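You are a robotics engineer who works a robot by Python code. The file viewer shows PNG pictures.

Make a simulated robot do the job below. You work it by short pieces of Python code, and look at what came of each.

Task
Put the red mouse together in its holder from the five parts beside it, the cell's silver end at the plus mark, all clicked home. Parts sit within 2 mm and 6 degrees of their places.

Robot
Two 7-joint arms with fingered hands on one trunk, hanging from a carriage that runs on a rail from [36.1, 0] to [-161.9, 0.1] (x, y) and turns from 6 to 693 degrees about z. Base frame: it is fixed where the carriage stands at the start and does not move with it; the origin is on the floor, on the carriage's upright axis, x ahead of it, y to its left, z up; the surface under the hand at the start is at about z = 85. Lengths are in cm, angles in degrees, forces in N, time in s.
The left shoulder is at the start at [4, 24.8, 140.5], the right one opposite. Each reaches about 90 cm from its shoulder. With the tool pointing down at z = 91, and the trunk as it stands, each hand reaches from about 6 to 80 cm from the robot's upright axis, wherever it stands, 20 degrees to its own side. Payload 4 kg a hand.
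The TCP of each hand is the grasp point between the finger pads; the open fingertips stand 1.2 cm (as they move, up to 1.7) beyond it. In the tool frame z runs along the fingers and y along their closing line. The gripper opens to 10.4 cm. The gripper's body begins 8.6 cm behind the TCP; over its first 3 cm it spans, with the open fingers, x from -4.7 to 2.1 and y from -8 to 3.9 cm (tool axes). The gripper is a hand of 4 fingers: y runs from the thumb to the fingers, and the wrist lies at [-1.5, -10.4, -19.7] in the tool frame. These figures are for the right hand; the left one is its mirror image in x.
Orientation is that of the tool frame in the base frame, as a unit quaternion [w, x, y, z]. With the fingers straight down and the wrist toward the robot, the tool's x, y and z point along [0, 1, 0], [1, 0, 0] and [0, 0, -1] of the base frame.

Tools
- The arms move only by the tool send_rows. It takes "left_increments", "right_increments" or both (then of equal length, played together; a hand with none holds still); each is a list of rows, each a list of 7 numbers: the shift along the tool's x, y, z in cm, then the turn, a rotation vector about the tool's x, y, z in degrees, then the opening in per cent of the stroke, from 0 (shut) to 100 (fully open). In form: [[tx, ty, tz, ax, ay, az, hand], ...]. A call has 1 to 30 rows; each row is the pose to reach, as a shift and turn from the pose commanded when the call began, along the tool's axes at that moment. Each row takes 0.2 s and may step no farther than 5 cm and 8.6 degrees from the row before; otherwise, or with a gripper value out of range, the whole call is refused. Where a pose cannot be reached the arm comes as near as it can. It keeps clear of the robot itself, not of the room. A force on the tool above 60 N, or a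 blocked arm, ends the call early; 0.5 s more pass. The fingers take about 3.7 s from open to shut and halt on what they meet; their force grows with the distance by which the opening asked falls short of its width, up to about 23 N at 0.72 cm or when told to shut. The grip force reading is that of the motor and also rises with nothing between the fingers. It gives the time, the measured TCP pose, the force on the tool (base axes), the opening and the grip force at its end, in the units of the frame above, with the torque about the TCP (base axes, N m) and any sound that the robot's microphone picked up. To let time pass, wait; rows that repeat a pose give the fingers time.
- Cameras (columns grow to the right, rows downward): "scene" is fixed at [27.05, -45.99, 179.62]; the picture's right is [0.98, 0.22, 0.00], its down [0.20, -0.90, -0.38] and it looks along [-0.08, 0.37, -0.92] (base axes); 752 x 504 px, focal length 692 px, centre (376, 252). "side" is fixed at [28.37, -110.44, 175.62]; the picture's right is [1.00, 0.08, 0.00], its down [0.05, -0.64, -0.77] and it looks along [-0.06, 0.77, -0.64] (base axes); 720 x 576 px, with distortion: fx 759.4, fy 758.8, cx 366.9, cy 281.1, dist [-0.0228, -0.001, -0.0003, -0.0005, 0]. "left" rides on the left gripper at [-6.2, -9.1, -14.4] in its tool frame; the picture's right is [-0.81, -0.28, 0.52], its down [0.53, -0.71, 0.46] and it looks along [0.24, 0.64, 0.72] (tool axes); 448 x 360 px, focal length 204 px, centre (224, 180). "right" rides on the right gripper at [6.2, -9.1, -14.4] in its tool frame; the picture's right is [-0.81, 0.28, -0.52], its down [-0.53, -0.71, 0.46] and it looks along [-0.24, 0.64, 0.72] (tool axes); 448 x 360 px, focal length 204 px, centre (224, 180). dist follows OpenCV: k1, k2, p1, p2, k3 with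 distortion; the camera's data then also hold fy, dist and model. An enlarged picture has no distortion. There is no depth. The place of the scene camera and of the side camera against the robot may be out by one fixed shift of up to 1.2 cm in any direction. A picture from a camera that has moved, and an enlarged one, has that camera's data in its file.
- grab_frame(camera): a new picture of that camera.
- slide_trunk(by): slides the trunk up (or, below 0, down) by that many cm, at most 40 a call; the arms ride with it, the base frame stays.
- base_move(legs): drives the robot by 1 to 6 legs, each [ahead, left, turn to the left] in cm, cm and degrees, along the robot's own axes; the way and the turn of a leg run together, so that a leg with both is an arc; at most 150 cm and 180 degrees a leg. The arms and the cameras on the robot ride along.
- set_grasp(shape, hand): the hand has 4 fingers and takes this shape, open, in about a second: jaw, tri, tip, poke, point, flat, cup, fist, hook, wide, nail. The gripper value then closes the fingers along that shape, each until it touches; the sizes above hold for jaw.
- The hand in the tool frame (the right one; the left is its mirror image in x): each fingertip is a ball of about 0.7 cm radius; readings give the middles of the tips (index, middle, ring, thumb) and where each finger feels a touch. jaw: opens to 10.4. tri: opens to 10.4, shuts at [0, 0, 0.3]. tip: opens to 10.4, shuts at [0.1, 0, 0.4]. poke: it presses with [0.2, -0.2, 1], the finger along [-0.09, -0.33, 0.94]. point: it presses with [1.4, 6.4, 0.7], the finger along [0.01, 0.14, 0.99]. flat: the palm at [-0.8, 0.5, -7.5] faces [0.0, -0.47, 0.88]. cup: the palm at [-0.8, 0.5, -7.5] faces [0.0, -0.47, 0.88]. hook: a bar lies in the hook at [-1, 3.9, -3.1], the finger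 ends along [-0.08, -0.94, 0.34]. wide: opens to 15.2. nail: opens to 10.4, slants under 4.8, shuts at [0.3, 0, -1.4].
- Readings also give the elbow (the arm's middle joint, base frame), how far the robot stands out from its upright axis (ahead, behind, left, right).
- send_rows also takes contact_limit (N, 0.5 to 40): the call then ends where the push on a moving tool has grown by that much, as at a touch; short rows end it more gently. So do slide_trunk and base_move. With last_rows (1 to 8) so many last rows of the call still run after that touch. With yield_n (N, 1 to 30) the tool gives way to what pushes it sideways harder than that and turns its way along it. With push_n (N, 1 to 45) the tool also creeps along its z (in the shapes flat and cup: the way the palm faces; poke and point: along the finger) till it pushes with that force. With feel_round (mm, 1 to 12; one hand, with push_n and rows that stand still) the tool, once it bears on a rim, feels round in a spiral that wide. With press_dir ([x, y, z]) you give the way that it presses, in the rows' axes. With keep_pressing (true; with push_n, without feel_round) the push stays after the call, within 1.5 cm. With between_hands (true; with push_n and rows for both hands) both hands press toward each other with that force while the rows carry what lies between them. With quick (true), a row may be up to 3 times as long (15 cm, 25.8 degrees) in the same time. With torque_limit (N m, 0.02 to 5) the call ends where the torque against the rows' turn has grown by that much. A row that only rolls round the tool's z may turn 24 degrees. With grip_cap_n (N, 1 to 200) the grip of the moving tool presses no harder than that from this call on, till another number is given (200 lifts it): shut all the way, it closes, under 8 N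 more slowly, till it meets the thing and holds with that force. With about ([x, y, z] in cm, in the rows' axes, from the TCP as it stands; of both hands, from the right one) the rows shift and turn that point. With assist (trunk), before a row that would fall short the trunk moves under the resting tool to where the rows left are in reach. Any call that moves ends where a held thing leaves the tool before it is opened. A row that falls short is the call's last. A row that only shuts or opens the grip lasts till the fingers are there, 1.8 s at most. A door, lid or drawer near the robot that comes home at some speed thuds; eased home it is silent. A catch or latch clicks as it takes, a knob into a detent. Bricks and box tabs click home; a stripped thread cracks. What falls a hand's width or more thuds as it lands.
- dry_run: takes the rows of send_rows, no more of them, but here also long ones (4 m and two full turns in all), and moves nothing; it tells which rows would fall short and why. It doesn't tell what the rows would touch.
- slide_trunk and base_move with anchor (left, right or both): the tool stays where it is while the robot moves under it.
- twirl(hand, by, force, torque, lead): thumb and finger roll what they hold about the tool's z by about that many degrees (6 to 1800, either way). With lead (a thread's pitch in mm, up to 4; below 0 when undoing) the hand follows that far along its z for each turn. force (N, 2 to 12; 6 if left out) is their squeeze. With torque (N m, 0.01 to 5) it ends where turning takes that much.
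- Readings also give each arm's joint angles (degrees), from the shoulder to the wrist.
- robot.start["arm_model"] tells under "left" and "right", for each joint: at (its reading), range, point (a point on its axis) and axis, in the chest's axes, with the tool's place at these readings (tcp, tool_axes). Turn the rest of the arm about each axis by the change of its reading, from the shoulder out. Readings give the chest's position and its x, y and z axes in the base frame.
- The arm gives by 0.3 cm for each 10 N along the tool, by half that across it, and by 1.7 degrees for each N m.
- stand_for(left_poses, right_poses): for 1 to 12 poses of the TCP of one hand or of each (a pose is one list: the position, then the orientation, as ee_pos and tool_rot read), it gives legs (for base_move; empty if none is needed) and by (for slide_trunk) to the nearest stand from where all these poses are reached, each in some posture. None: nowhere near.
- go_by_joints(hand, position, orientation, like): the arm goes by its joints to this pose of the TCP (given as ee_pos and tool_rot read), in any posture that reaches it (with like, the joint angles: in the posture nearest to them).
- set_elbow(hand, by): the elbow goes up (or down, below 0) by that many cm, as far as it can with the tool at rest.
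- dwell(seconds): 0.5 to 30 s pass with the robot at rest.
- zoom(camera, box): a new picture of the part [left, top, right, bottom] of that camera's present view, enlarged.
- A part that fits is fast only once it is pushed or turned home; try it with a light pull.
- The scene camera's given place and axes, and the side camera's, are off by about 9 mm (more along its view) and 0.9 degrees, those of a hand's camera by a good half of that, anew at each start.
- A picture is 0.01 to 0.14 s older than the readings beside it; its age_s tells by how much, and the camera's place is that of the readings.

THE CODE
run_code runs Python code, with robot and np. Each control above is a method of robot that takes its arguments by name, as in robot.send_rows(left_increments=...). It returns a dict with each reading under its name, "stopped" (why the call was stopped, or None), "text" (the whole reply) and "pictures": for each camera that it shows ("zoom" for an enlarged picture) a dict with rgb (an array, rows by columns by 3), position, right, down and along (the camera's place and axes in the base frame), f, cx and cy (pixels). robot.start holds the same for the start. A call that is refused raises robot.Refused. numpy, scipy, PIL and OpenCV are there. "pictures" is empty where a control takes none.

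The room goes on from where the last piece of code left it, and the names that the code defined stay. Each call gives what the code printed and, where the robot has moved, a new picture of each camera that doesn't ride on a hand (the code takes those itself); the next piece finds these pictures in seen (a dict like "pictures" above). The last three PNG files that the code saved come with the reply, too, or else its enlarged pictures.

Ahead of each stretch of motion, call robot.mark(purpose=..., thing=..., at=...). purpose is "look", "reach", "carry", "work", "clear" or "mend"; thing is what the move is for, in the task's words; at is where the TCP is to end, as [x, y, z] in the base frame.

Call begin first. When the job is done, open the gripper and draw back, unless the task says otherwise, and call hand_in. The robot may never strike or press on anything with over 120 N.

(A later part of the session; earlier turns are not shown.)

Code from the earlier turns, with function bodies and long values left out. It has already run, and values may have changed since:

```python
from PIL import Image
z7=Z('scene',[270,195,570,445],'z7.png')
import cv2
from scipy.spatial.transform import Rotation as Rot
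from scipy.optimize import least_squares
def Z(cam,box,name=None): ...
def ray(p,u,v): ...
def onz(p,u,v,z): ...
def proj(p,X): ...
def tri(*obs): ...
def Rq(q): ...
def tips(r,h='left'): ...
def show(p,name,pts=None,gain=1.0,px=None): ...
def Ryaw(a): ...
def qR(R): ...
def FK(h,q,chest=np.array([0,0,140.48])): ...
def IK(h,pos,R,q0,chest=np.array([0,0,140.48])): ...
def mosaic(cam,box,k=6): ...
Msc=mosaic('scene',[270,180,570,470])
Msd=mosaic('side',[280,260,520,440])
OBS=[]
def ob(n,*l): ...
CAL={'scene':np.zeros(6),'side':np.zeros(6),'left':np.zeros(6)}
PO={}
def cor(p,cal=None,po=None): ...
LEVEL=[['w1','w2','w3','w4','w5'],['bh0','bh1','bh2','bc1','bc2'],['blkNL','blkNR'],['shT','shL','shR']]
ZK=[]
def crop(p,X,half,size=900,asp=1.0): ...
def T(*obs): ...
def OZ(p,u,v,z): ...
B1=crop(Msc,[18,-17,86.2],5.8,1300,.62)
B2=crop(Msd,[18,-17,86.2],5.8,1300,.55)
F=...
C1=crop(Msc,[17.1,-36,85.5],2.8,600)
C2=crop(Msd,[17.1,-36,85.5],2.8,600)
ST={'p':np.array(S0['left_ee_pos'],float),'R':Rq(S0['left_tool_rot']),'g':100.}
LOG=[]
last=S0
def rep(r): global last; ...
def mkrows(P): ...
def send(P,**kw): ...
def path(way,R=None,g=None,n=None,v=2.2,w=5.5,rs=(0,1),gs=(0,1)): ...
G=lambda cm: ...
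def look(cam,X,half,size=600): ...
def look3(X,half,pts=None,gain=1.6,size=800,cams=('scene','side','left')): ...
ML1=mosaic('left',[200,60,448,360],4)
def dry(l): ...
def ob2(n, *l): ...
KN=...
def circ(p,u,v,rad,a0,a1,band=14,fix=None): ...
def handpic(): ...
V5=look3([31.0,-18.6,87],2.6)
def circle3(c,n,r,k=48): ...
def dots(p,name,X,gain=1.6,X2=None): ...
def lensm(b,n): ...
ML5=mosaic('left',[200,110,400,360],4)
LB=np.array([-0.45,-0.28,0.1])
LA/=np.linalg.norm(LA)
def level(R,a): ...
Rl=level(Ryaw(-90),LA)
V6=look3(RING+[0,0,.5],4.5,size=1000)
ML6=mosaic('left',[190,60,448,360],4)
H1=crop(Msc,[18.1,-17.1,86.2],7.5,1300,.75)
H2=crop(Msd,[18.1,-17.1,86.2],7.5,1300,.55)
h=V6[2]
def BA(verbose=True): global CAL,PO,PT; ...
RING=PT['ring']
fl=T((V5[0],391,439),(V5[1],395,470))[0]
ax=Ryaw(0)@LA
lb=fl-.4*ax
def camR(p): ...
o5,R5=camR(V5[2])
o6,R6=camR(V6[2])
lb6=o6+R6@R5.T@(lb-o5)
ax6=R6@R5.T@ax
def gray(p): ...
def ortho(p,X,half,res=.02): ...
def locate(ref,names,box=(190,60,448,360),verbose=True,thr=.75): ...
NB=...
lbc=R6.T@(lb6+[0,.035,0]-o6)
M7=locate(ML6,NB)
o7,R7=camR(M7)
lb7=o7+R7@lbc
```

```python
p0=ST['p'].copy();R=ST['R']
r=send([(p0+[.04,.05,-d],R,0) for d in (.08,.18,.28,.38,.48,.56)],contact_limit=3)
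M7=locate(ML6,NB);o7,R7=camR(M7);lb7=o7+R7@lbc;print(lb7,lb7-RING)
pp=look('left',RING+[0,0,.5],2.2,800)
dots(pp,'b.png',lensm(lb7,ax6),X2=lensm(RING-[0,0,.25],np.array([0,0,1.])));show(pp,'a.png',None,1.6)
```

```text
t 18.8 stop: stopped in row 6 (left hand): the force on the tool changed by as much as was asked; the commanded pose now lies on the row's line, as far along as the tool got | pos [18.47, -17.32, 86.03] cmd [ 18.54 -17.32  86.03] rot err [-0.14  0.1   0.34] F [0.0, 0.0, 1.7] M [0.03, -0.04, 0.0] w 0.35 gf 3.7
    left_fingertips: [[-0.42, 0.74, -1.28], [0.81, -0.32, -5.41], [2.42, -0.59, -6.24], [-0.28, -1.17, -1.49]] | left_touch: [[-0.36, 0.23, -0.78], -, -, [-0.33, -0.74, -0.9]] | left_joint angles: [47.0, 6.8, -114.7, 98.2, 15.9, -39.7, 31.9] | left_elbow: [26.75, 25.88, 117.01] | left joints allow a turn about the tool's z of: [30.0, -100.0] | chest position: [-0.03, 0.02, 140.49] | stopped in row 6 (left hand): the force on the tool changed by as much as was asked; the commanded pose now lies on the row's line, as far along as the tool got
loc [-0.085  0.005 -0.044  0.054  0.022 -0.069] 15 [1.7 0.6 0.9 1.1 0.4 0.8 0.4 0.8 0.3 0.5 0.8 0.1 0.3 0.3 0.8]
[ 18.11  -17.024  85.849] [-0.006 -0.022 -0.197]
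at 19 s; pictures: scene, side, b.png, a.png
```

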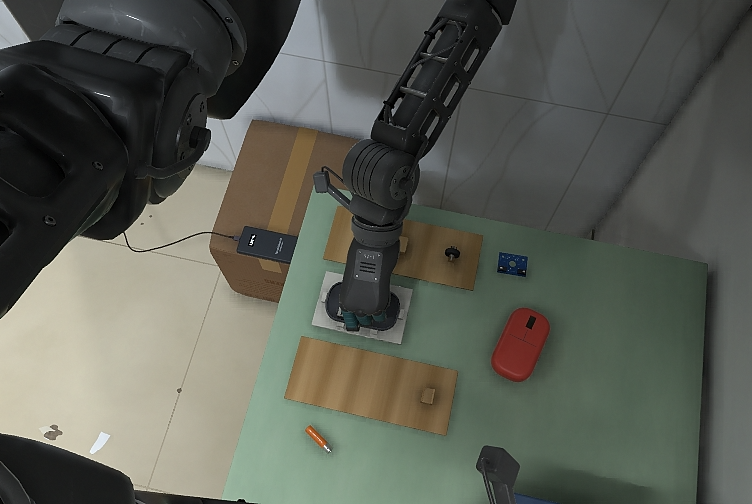

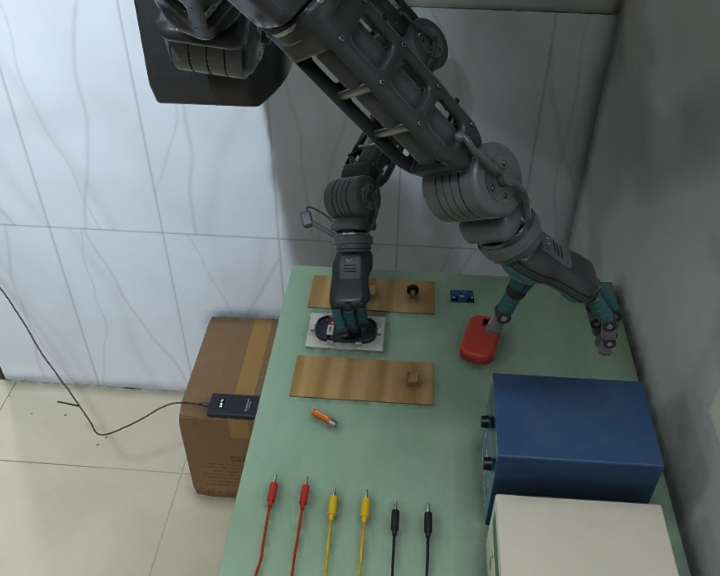

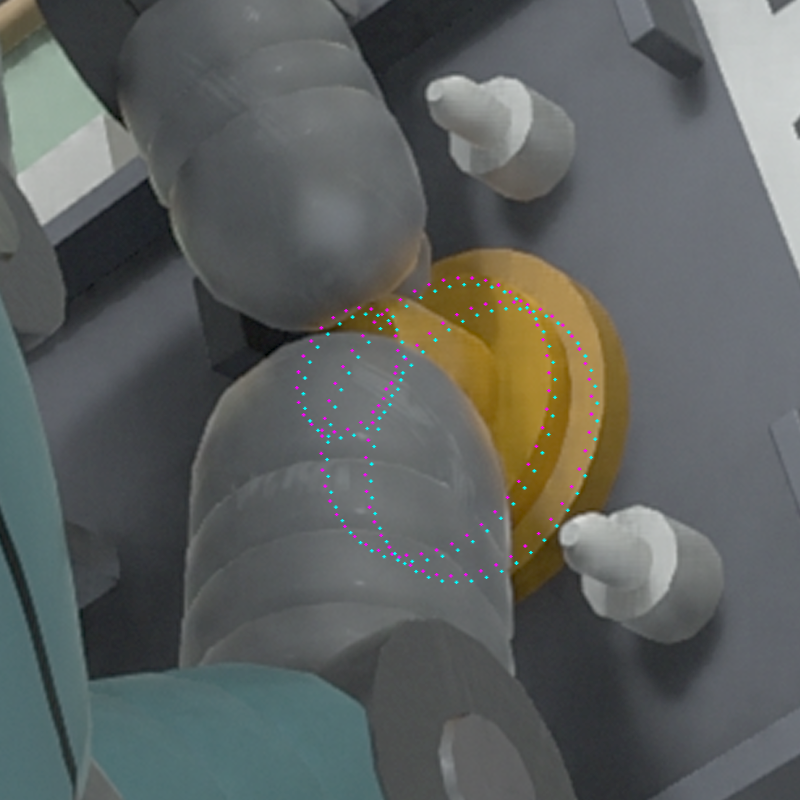

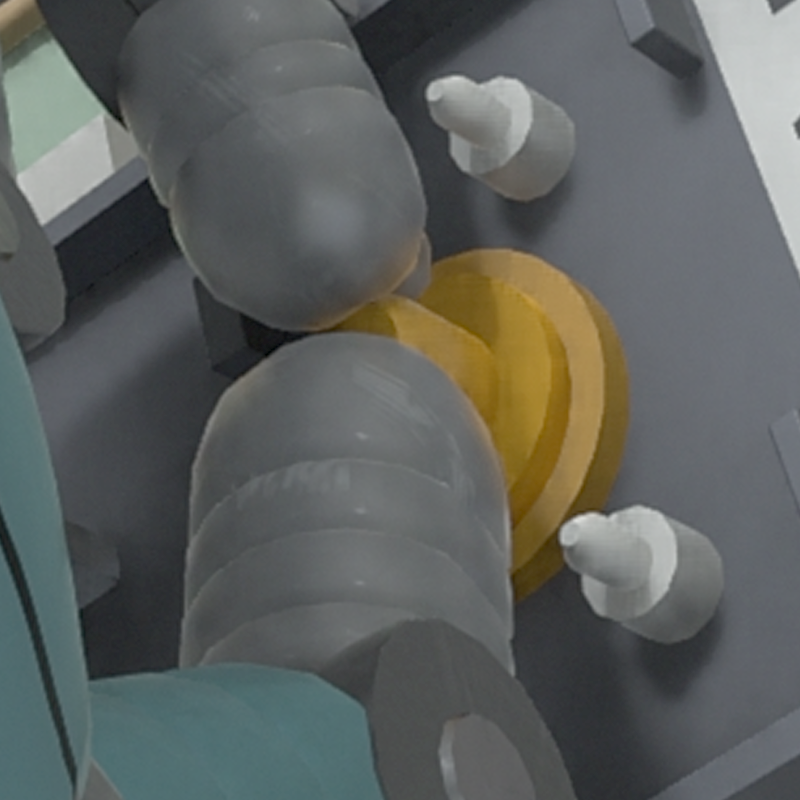

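```python
robot.mark(purpose='work',thing='lens',at=[18.54,-17.32,85.6])
p0=ST['p'].copy();R=ST['R']
r=send([(p0+[0,0,-d],R,0) for d in (.1,.2,.3,.4,.5,.6)],contact_limit=8)
M7=locate(ML6,NB);o7,R7=camR(M7);lb7=o7+R7@lbc;print(lb7,lb7-RING)
pp=look('left',RING+[0,0,.5],2.2,800)
dots(pp,'b.png',None,X2=lensm(RING-[0,0,.25],np.array([0,0,1.])))
```

```text
t 20.5 stop: stopped in row 6 (left hand): the force on the tool changed by as much as was asked; the commanded pose now lies on the row's line, as far along as the tool got | pos [18.47, -17.28, 85.92] cmd [ 18.54 -17.32  85.92] rot err [-0.14  0.1   0.34] F [0.2, -0.2, 2.5] M [0.01, 0.02, 0.0] w 0.38 gf 4.9
    left_fingertips: [[-0.42, 0.65, -1.46], [0.8, -0.26, -5.69], [2.58, -0.43, -6.4], [-0.28, -1.17, -1.49]] | left_touch: [[-0.32, 0.2, -0.86], -, -, [-0.36, -0.67, -0.91]] | left_joint angles: [46.8, 7.0, -114.6, 98.3, 15.8, -39.6, 31.7] | left_elbow: [26.82, 26.13, 117.22] | left joints allow a turn about the tool's z of: [30.0, -100.0] | chest position: [-0.03, 0.01, 140.48] | stopped in row 6 (left hand): the force on the tool changed by as much as was asked; the commanded pose now lies on the row's line, as far along as the tool got
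loc [-0.069 -0.051 -0.148  0.051  0.063  0.049] 16 [2.  0.3 0.6 0.9 0.2 0.4 0.6 0.7 3.3 0.1 0.2 0.8 0.1 0.3 0.5 0.6]
[ 18.076 -16.963  85.818] [-0.04   0.039 -0.228]
at 20 s; pictures: scene, side, b.png
```

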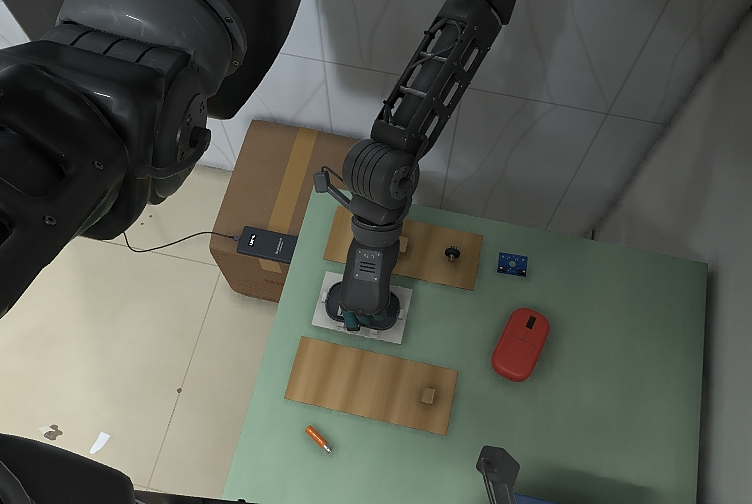

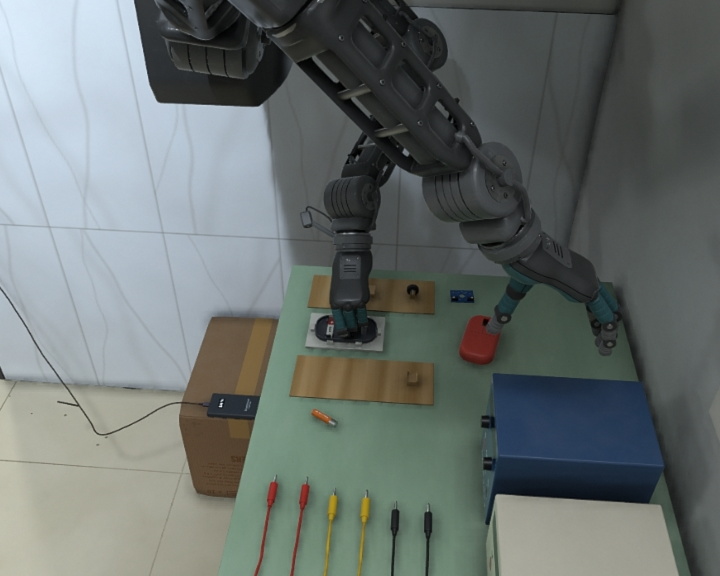

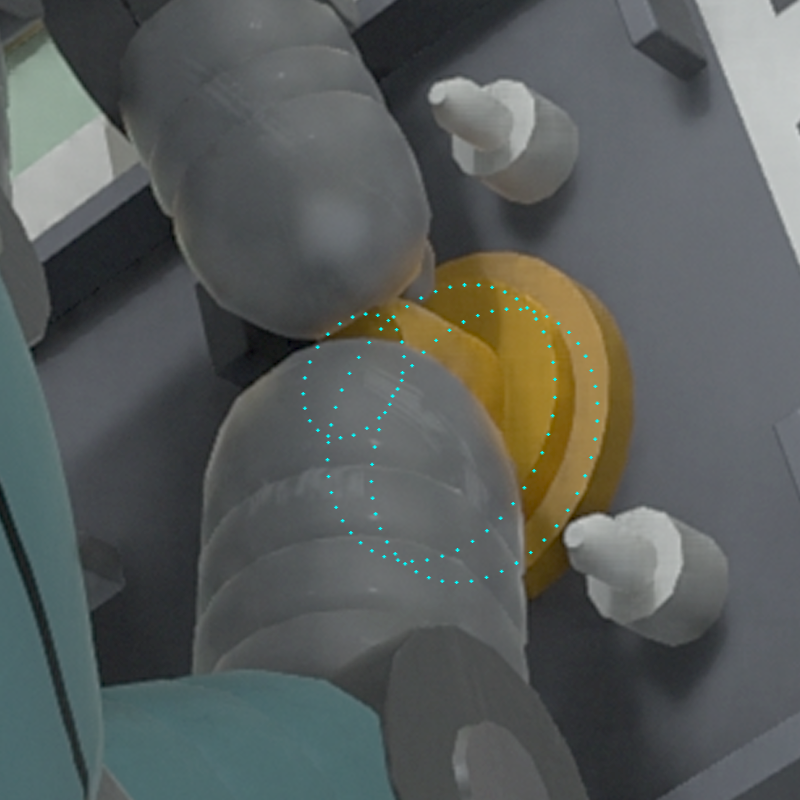

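```python
cp=T((C1,404,488),(C2,434,419))[0];print(cp,T((C1,360,444),(C2,388,361)))
e1=OZ(C1,81,158,85.4);e2=OZ(C1,401,483,85.4);print(e1,e2,np.degrees(np.arctan2(*(e2-e1)[1::-1])))
def dryh(h,l):
    p0=np.array(last[h+'_ee_pos']);R0=Rq(last[h+'_tool_rot'])
    rows=[[*map(float,R0.T@(np.array(p)-p0)),*map(float,np.degrees(Rot.from_matrix(R0.T@R).as_rotvec())),20.] for p,R in l]
    return robot.dry_run(**{h+'_increments':rows})['text'].split('\n')[0]
print('R -122',dryh('right',[((30,-40,100),Ryaw(-60)),((17.2,-36,90),Ryaw(-122)),((17.2,-36,86),Ryaw(-122))]))
print('R 58,180',dryh('right',[((17.2,-36,90),Ryaw(58)),((17.2,-36,86),Ryaw(58)),((16,-26,90),Ryaw(120)),((15.4,-17,90),Ryaw(179)),((15.4,-17,87),Ryaw(179))]))
print('R 0',dryh('right',[((15.4,-17,90),Ryaw(0)),((15.4,-17,87),Ryaw(0))]))
Ry=lambda a:Rot.from_euler('y',a,degrees=True).as_matrix()
Rx=lambda a:Rot.from_euler('x',a,degrees=True).as_matrix()
for ty in(-25,-12,0,12,25):
    for tx in(-12,0,12):
        print(ty,tx,dryh('left',[((18,-20,92),Ryaw(-95)),((17.2,-36,89),Ryaw(-122)@Ry(ty)@Rx(tx)),((17.2,-36,86),Ryaw(-122)@Ry(ty)@Rx(tx))])[:170])
print(robot.stand_for(left_poses=[[17.2,-36,86]+qR(Ryaw(-122)),[15.4,-17,87]+qR(Ryaw(0))])['text'])
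print(robot.stand_for(right_poses=[[17.2,-36,86]+qR(Ryaw(-122)),[15.4,-17,87]+qR(Ryaw(0))])['text'])
print(robot.stand_for(right_poses=[[17.2,-36,86]+qR(Ryaw(58)),[15.4,-17,87]+qR(Ryaw(180))])['text'])
```

```text
[ 18.575 -37.398  85.534] (array([ 18.129, -37.153,  86.02 ]), [0.017, 0.017])
[ 14.854 -35.156  85.4  ] [ 18.51  -37.348  85.4  ] -30.943853110539017
R -122 every row is in reach
R 58,180 every row is in reach
R 0 right hand would fall short: row 1, 2 (row 1: joint 4 at its end (1 is at the shoulder); short by 30.6 cm and 0.0 degrees; another posture of the arm reaches the last pose; with assist the robot looks for a place from which the rows are in reach)
-25 -12 left hand would fall short: row 2, 3 (row 2: the arm would meet the robot's body; short by 5.4 cm and 12.0 degrees; no clear posture reaches the last pose from here; with
-25 0 left hand would fall short: row 2, 3 (row 2: the arm would meet the robot's body; short by 6.5 cm and 14.0 degrees; no clear posture reaches the last pose from here; with
-25 12 left hand would fall short: row 2, 3 (row 2: joint 2 at its end (1 is at the shoulder); short by 7.6 cm and 19.0 degrees; no clear posture reaches the last pose from here
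-12 -12 left hand would fall short: row 2, 3 (row 2: the arm would meet the robot's body; short by 4.0 cm and 8.0 degrees; no clear posture reaches the last pose from here; with 
-12 0 left hand would fall short: row 2, 3 (row 2: the arm would meet the robot's body; short by 5.6 cm and 10.0 degrees; no clear posture reaches the last pose from here; with
-12 12 left hand would fall short: row 2, 3 (row 2: the arm would meet the robot's body; short by 7.0 cm and 14.0 degrees; no clear posture reaches the last pose from here; with
0 -12 left hand would fall short: row 2, 3 (row 2: the arm would meet the robot's body; short by 3.0 cm and 6.0 degrees; the last pose is in reach with the trunk moved by -15.0
0 0 left hand would fall short: row 2, 3 (row 2: the arm would meet the robot's body; short by 4.6 cm and 8.0 degrees; no clear posture reaches the last pose from here; with 
0 12 left hand would fall short: row 2, 3 (row 2: the arm would meet the robot's body; short by 6.1 cm and 11.0 degrees; no clear posture reaches the last pose from here; with
12 -12 left hand would fall short: row 2, 3 (row 2: the arm would meet the robot's body; short by 1.5 cm and 3.0 degrees; the last pose is in reach with the trunk moved by -10.0
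12 0 left hand would fall short: row 2, 3 (row 2: the arm would meet the robot's body; short by 3.4 cm and 6.0 degrees; no clear posture reaches the last pose from here; with 
12 12 left hand would fall short: row 2, 3 (row 2: the arm would meet the robot's body; short by 5.6 cm and 11.0 degrees; no clear posture reaches the last pose from here; with
25 -12 left hand would fall short: row 3 (row 3: the arm would meet the robot's body; short by 2.8 cm and 0.0 degrees; the last pose is in reach with the trunk moved by -5.0 cm;
25 0 left hand would fall short: row 2, 3 (row 2: the arm would meet the robot's body; short by 2.5 cm and 5.0 degrees; the last pose is in reach with the trunk moved by -15.0
25 12 left hand would fall short: row 2, 3 (row 2: the arm would meet the robot's body; short by 5.0 cm and 11.0 degrees; no clear posture reaches the last pose from here; with
legs: [[0.0, 0.0, -30.0]]
by: -10.0
legs: []
by: 0.0
legs: []
by: 0.0
at 20 s; pictures: scene, side
```

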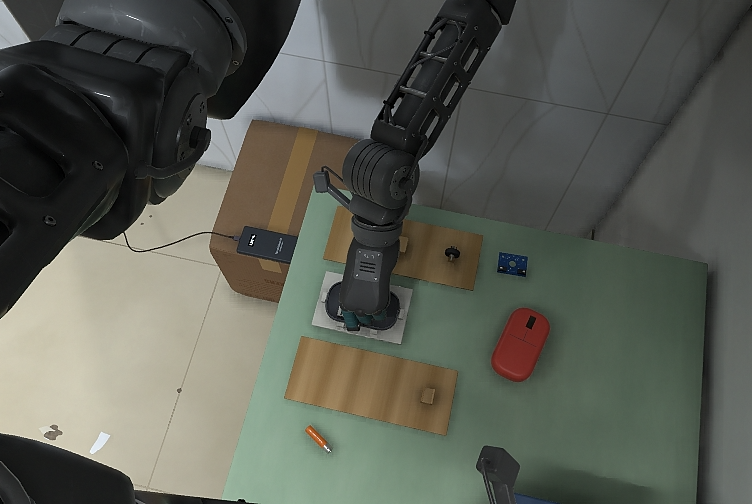

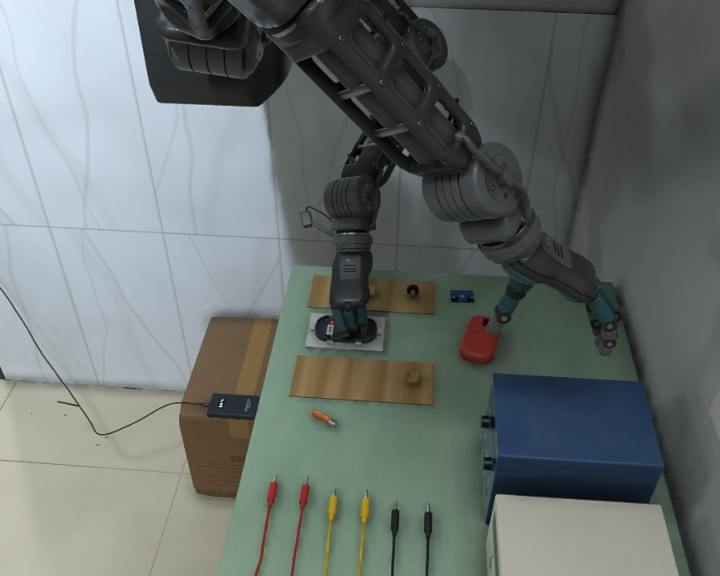

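```python
BC=PT['bh0'].copy();e=PT['bh2']-PT['bh1'];BY=np.degrees(np.arctan2(e[1],e[0]));e=PT['bc2']-PT['bc1'];print(BC,BY,np.degrees(np.arctan2(e[1],e[0])))
# TCP in the fitted frame from the located hand camera
TC=lbc-R6.T@Rl@LB
ST['p']=o7+R7@TC-[0,0,.07];print(ST['p'])
Rb=Ryaw(BY-180+.05)
tb=np.array([BC[0],BC[1],87.0])-Rb@[-.3,-.1,0]
robot.mark(purpose='clear',thing='lens',at=[float(x) for x in tb])
p0=ST['p'].copy();R=ST['R']
r=send([(p0+[0,0,.07],R,G(.8)),(p0+[0,0,.1],R,G(1.6)),(p0+[0,0,.15],R,G(1.8)),(p0+[0,0,.4],R,G(2.0)),(p0+[0,0,1.0],R,G(2.2)),(p0+[0,0,1.9],R,G(2.4))]
  +(lambda s:(ST.update(p=p0+[0,0,1.9],g=G(2.4)),path([p0+[1.5,.8,4.6],tb+[-2,-1.2,3.2],tb],Rb,G(4.75),n=19,gs=(0,.6)),ST.update(s))[1])(dict(ST)))
V8=look3(BC+[0,0,1.8],4.2,tips(r)[[0,3]])
```

```text
[38.048 -5.547 85.02 ] 2.7083101486334993 2.8705497230258388
[ 18.515 -17.238  85.899]
t 26.6 stop: None | pos [38.02, -5.77, 86.9] cmd [37.96 -5.85 87.  ] rot err [-0.17  0.16  0.24] F [0.3, 1.4, 0.6] M [0.01, 0.0, 0.02] w 4.71 gf 0.0
    left_fingertips: [[-0.08, 2.98, -1.41], [0.79, -0.4, -4.74], [2.47, -0.71, -5.6], [-0.15, -3.12, -1.44]] | left_joint angles: [59.8, -5.4, -104.6, 47.9, 106.6, -82.0, -126.4] | left_elbow: [31.35, 18.92, 123.88] | left joints allow a turn about the tool's z of: [60.0, -80.0] | chest position: [-0.03, 0.02, 140.53]
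at 27 s; pictures: scene, side, a.png, b.png, c.png
```

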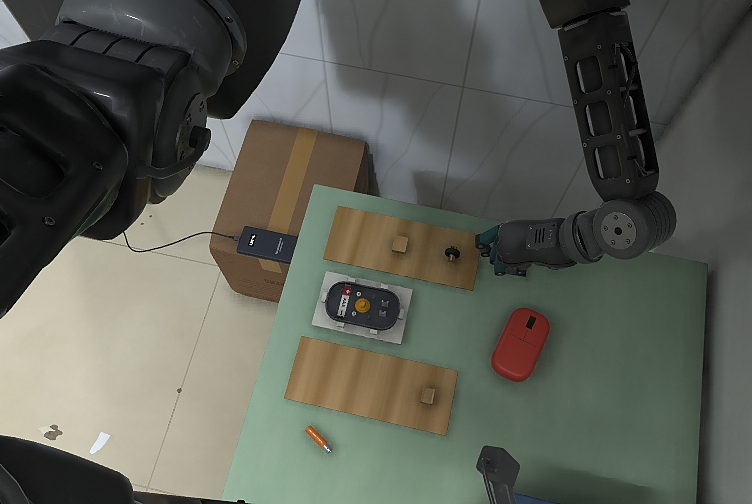

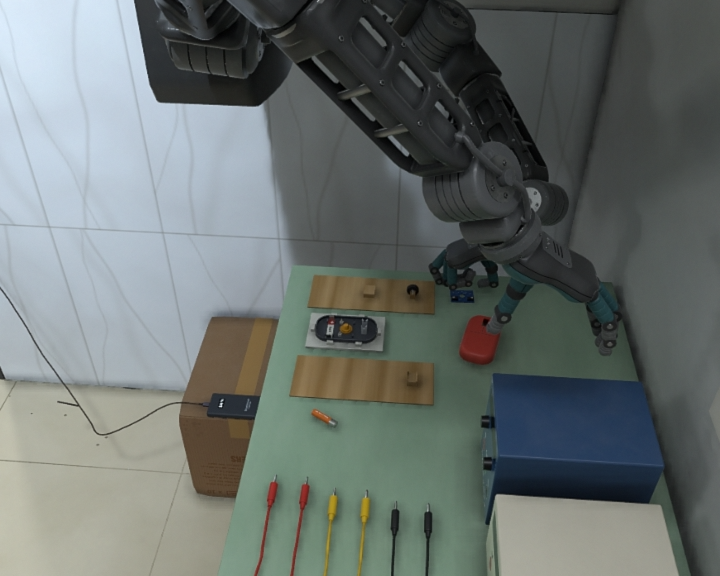

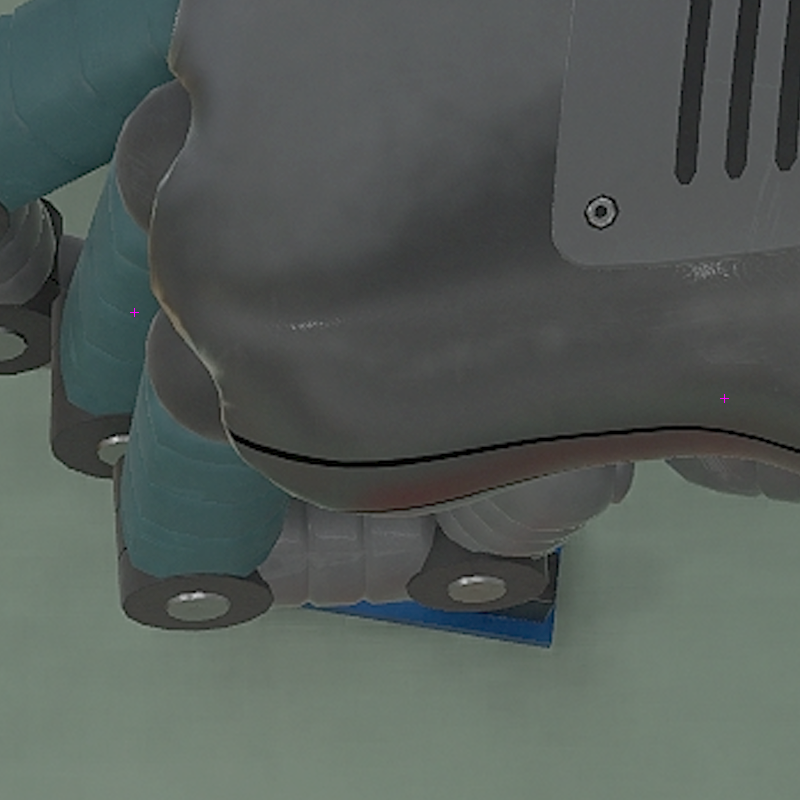

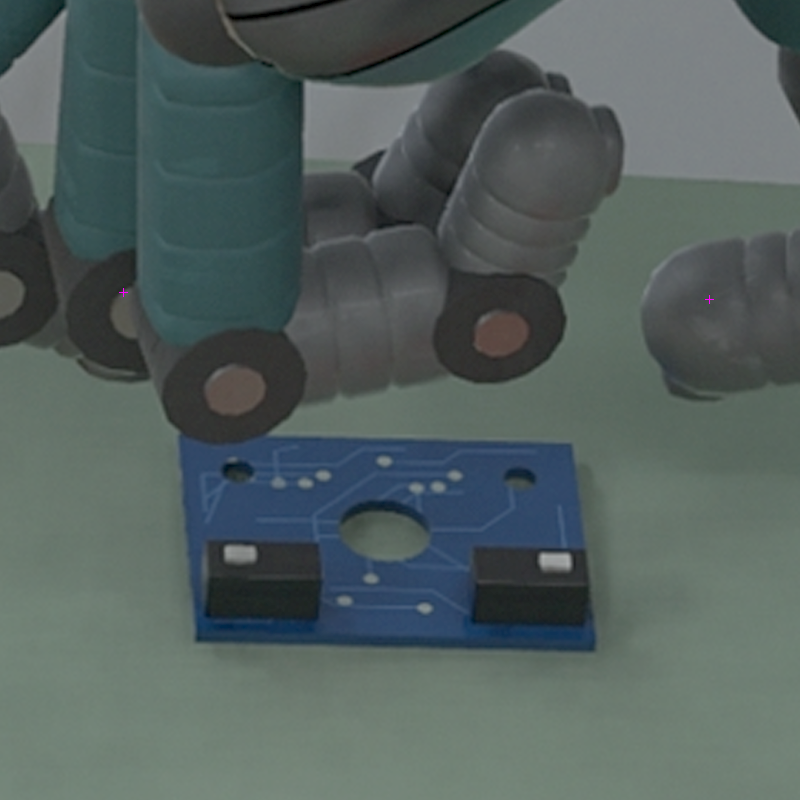

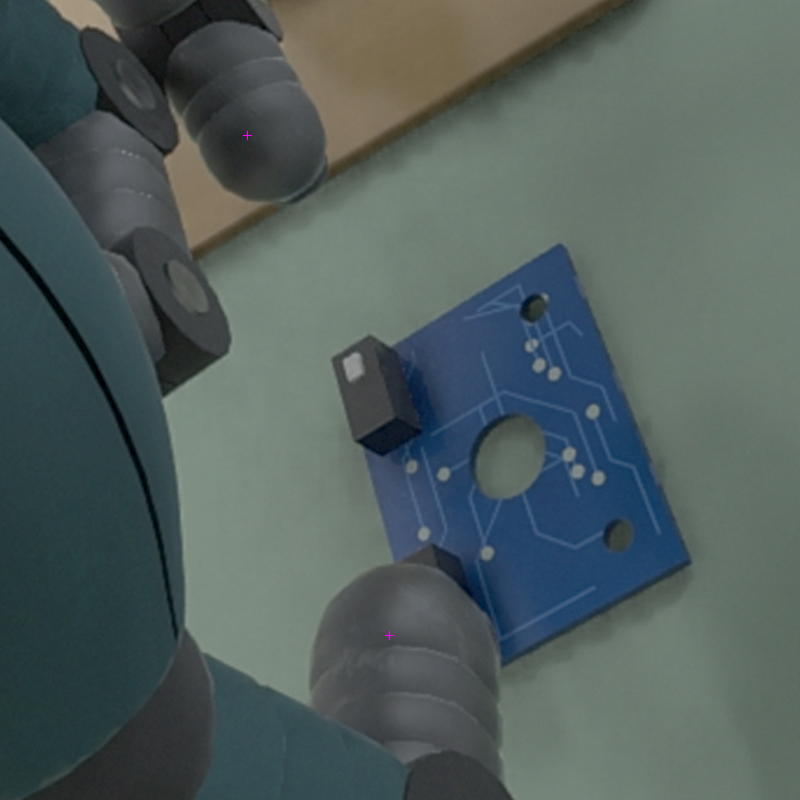

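```python
for a_,b_ in [((197,606),(236,389)),((477,588),(501,334))]:
    X=T((V8[0],*a_),(V8[1],*b_));print(X,ST['R'].T@(X[0]-ST['p']))
A1=look('scene',RING,3.5,800);A2=look('side',RING,3.5,800)
up=np.array([0,0,1.])
mod=np.vstack([lensm(RING-[0,0,.25],up)[48:],circle3(PT['pinA_sh'],up,.3,12),circle3(PT['pinB_sh'],up,.3,12)])
dots(A1,'a.png',mod);dots(A2,'b.png',mod)
p=robot.grab_frame(camera='left')['pictures']['left'];Image.fromarray(p['rgb']).resize((896,720),Image.LANCZOS).save('c.png')
```

```text
(array([35.989, -9.742, 90.355]), [0.01, 0.01]) [ 3.791  2.159 -3.355]
(array([38.641, -9.08 , 90.713]), [0.005, 0.005]) [ 3.258 -0.522 -3.713]
at 27 s; pictures: a.png, b.png, c.png
```

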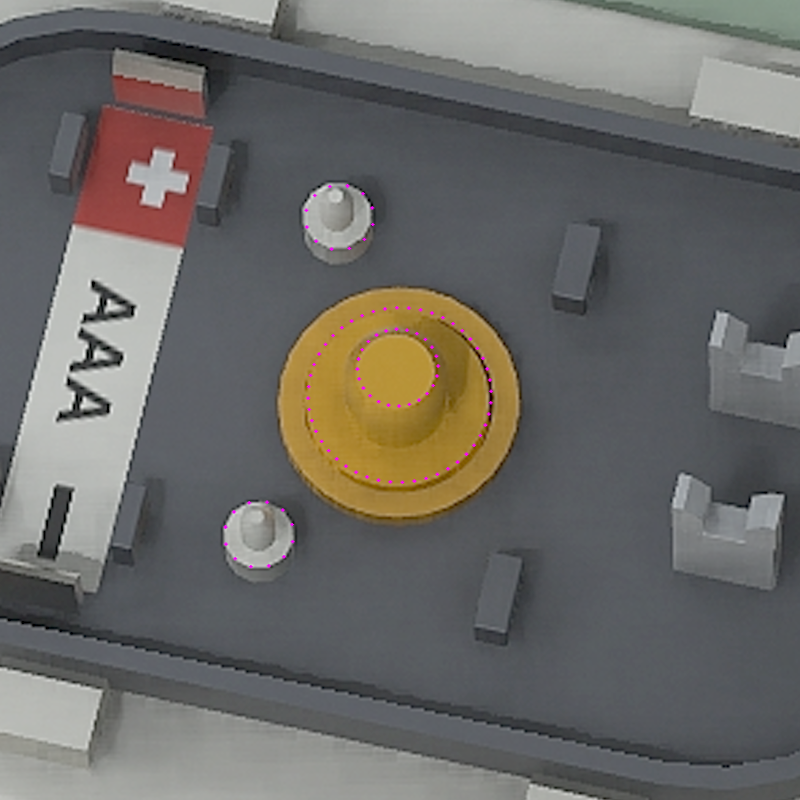

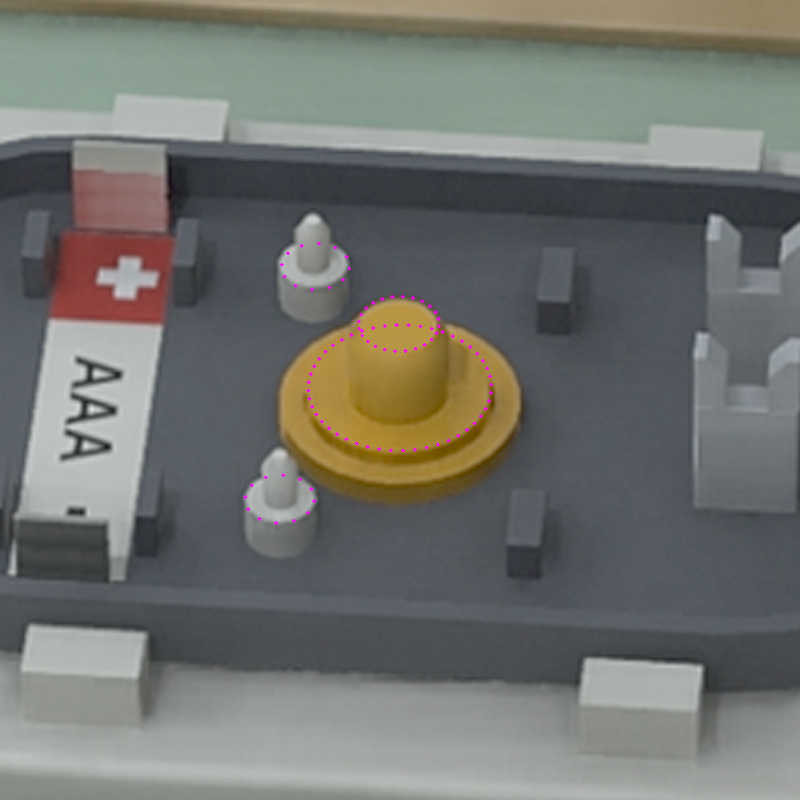

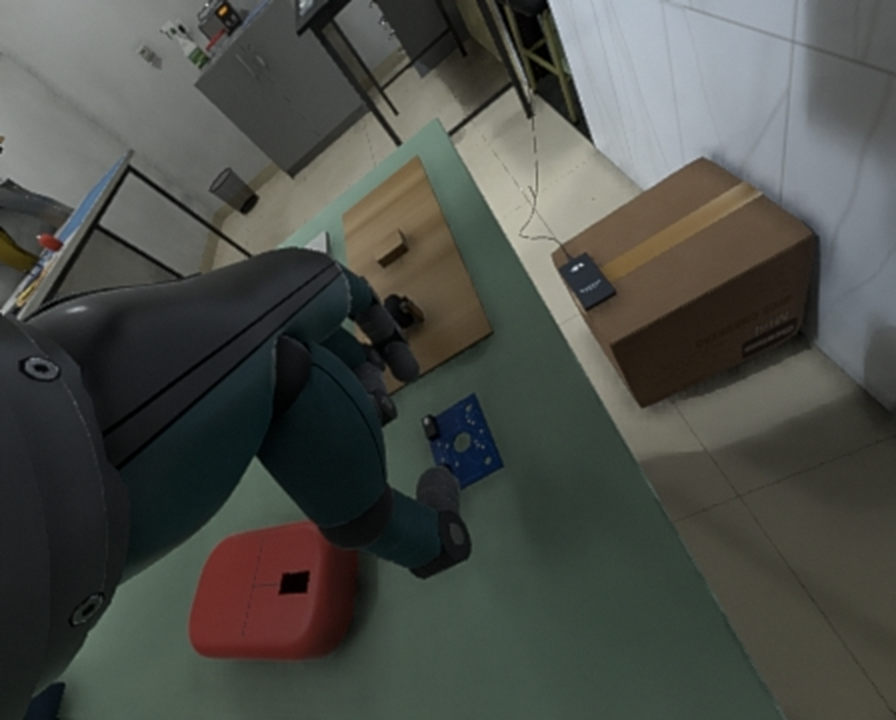

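```python
STS={'left':ST,'right':{'p':np.array(last['right_ee_pos'],float),'R':Ryaw(0),'g':100.}}
HAND='left'
def use(h):
    global ST,HAND
    HAND=h;ST=STS[h]
def rep(r):
    global last
    h=HAND;last=r;R=Rq(r[h+'_tool_rot'])
    print('t',r['time'],'| pos',r[h+'_ee_pos'],'cmd',ST['p'].round(2),'rot err',np.degrees(Rot.from_matrix(R@ST['R'].T).as_rotvec()).round(2),'F',r[h+'_ft_force'],'M',r[h+'_wrist_torque'],'w',r[h+'_width'],'gf',r[h+'_grip_force'])
    skip=('time',h+'_ee',h+'_tool',h+'_ft_force:',h+'_wrist_torque:',h+'_width',h+'_grip_force','right_' if h=='left' else 'left_','trunk travel','robot x','stands','chest axes',h+'_shape')
    print('   ',' | '.join(l for l in r['text'].split('\n') if not l.startswith(skip)))
    LOG.append(({k:v for k,v in r.items() if k!='pictures'},dict(ST)))
def send(P,**kw):
    r=robot.send_rows(**{HAND+'_increments':mkrows(P)},**kw)
    ST.update(p=np.array(P[-1][0],float),R=P[-1][1],g=P[-1][2])
    if r['stopped'] or 'push_n' in kw or 'yield_n' in kw:
        m=np.array(r[HAND+'_ee_pos'],float)
        if 'feel_round' in kw or 'yield_n' in kw: ST['p']=m
        else: ST['p']=np.array([ST['p'][0],ST['p'][1],m[2]])
    rep(r);return r
def dryP(P): print(robot.dry_run(**{HAND+'_increments':mkrows(P)})['text'].split('\n')[0])
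def then(P,*a,**k):
    s=dict(ST);ST.update(p=np.array(P[-1][0]),R=P[-1][1],g=P[-1][2]);Q=path(*a,**k);ST.update(s);return P+Q
CAL['right']=np.zeros(6)
def look(cam,X,half,size=600):
    base=robot.grab_frame(camera=cam)['pictures'][cam];base['cam']=cam;q=cor(base)
    u,v=proj(q,X);h=half*q['f']/((np.array(X)-q['position'])@q['along']);H,W=base['rgb'].shape[:2]
    h2=max(h*1.05,H/12);w2=h2*W/H
    u=np.clip(u,w2,W-w2);v=np.clip(v,h2,H-h2)
    p=Z(cam,[u-w2,v-h2,u+w2,v+h2]);p['cam']=cam
    if cam in('left','right'): p['pose']=cam[0].replace('l','t')+'%.2f'%last['time']
    return crop(p,X,half,size)
def look3(X,half,pts=None,gain=1.6,size=800):
    o=[look(c,X,half,size) for c in ('scene','side',HAND)]
    for p,n in zip(o,'abc'): show(cor(p),n+'.png',pts,gain)
    return o
CY=-30.9;cd=np.array([np.cos(np.radians(CY)),np.sin(np.radians(CY)),0])
CELL=(e1+e2)/2+.02*cd;print(CELL)
use('right')
Rc=Ryaw(CY+90);tc=np.array([CELL[0],CELL[1],88.3])-Rc@[-.15,0,0]
P=path([tc+[2,-1,4.5],tc],Rc,G(2.6),n=19,gs=(0,.85));dryP(P)
robot.mark(purpose='reach',thing='cell',at=[float(tc[0]),float(tc[1]),86.05])
rep(robot.set_grasp(shape='tri',hand='right'))
r=send(P);print(tips(r,'right'))
V9=look3(CELL+[0,0,1.3],4,tips(r,'right')[[0,1,3]])
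```

```text
[ 16.699 -36.262  85.4  ]
every row is in reach
t 27.5 | pos [44.08, -46.87, 115.94] cmd [ 44.09 -46.87 115.96] rot err [0. 0. 0.] F [-0.3, 0.1, -0.5] M [-0.02, -0.03, 0.03] w 10.22 gf 0.0
    right_fingertips: [[0.81, 5.76, 0.37], [-0.84, 5.97, 0.38], [-2.47, -0.77, -5.37], [0.0, -5.9, 0.16]] | right_joint angles: [-6.8, 133.2, -29.7, 122.3, 69.1, -7.0, 57.8] | right_elbow: [9.22, -49.33, 160.9] | chest position: [-0.03, 0.02, 140.53]
t 31.8 | pos [16.42, -36.14, 88.19] cmd [ 16.57 -36.19  88.3 ] rot err [ 0.22 -0.06  0.16] F [-0.2, -0.2, -0.1] M [-0.02, -0.01, -0.01] w 2.67 gf 0.1
    right_fingertips: [[0.94, 1.94, 0.39], [-0.87, 2.0, 0.45], [-2.6, -0.73, -5.48], [-0.03, -2.12, 0.31]] | right_joint angles: [41.4, 95.3, -115.7, 118.8, 24.4, 8.3, 7.9] | right_elbow: [2.86, -57.38, 139.97] | right joints allow a turn about the tool's z of: [0.0, 0.0] | chest position: [-0.03, 0.02, 140.53]
[[ 16.604 -33.991  87.808]
 [ 18.191 -34.864  87.747]
 [ 18.276 -38.118  93.664]
 [ 15.362 -37.976  87.872]]
at 32 s; pictures: scene, side, a.png, b.png, c.png
```

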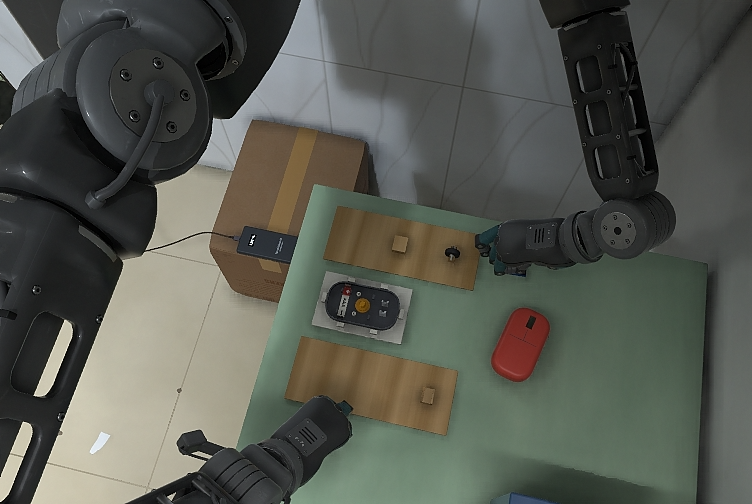

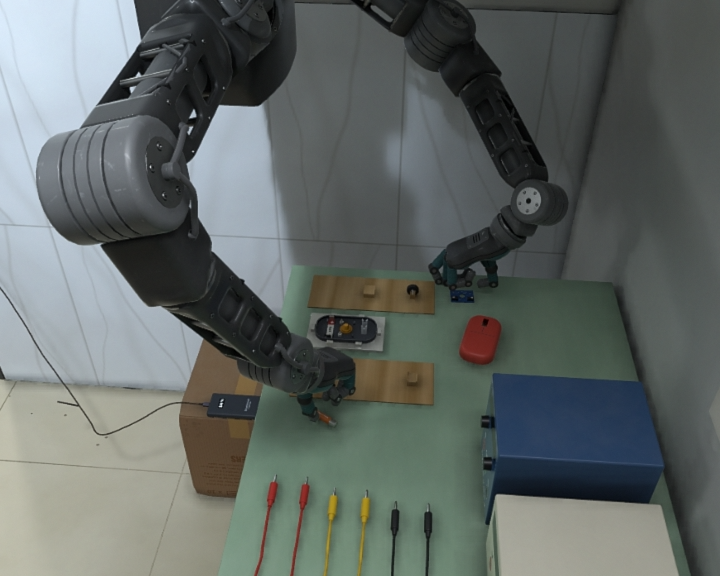

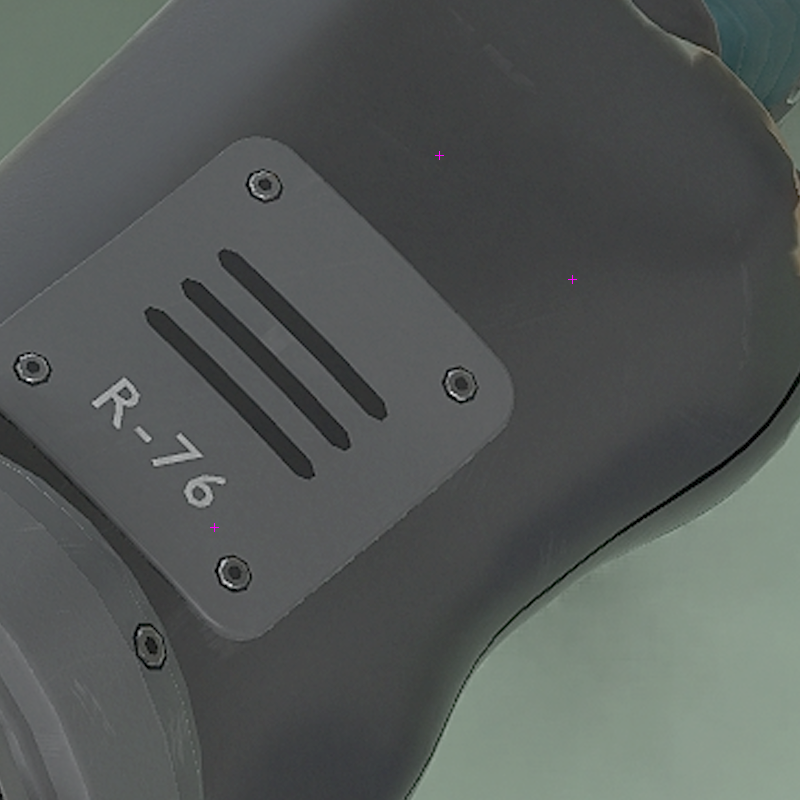

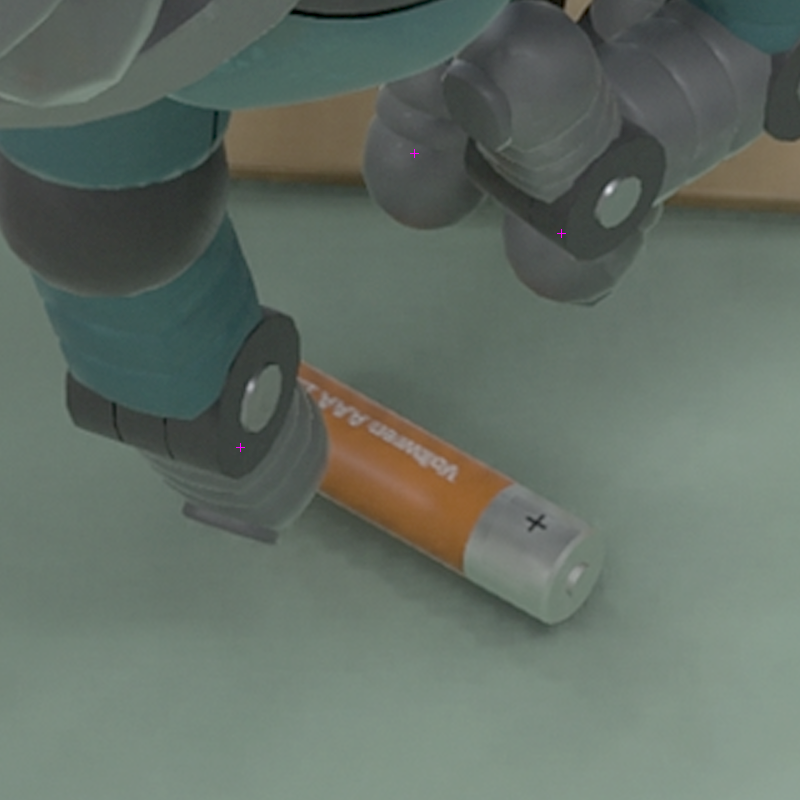

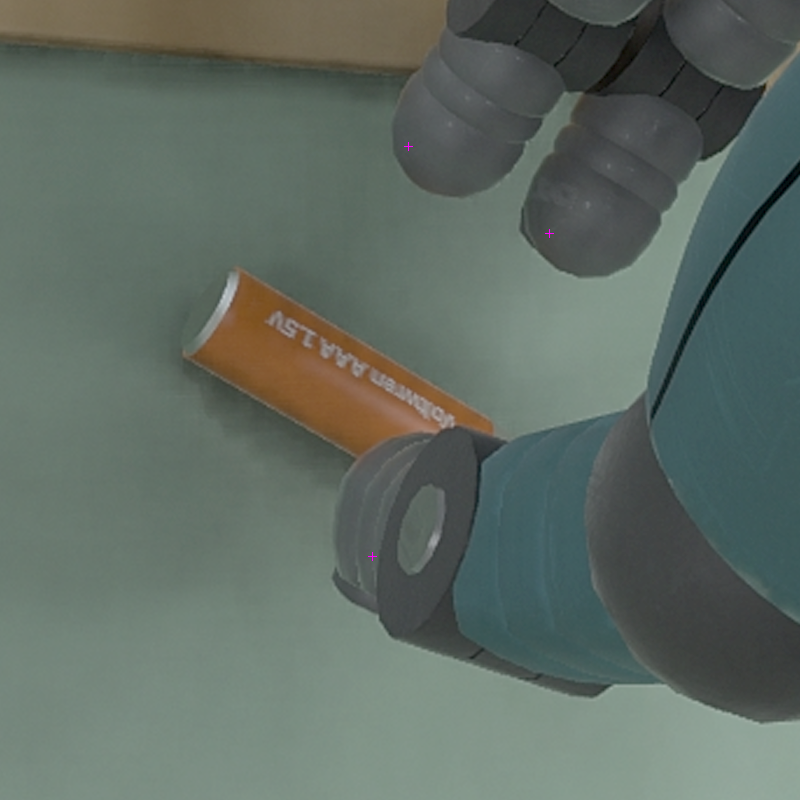

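```python
R9=last
MR1=mosaic('right',[0,20,260,300],4);MR1['pose']=V9[2]['pose']
show(cor(MR1),'a.png',None,1.4)
print({n:proj(cor(MR1),X).round(0).tolist() for n,X in PT.items() if 0<proj(cor(MR1),X).min() and proj(cor(MR1),X).max()<1100})
P=path([[16.5,-34,90.5],[15.5,-18.5,91],[15.42,-17,87]],Ryaw(179.9),n=24,rs=(0,.9));dryP(P)
```

```text
{'FL_ol': [720.0, 182.0], 'FL_or': [747.0, 193.0], 'FR_ol': [841.0, 232.0], 'FR_or': [863.0, 241.0], 'L_of': [636.0, 205.0], 'L_on': [639.0, 236.0], 'NL_ol': [741.0, 336.0], 'R_if': [931.0, 316.0], 'R_in': [939.0, 343.0], 'R_of': [943.0, 321.0], 'R_on': [951.0, 347.0], 'bc1': [1061.0, 241.0], 'bh0': [1096.0, 272.0], 'bh1': [1072.0, 252.0], 'blkNL': [756.0, 334.0], 'blkNR': [885.0, 374.0], 'lens0': [1089.0, 410.0], 'minus': [737.0, 291.0], 'pinA_sh': [782.0, 243.0], 'pinA_tip': [789.0, 228.0], 'pinB_sh': [793.0, 303.0], 'pinB_tip': [800.0, 289.0], 'plus': [732.0, 231.0], 'redl': [717.0, 236.0], 'redr': [744.0, 247.0], 'ring': [809.0, 284.0], 'sw1': [1091.0, 268.0], 'w1': [1014.0, 194.0], 'w2': [1058.0, 313.0], 'w3': [575.0, 109.0], 'w4': [580.0, 374.0], 'w7': [588.0, 665.0]}
every row is in reach
at 32 s; pictures: scene, side, a.png
```

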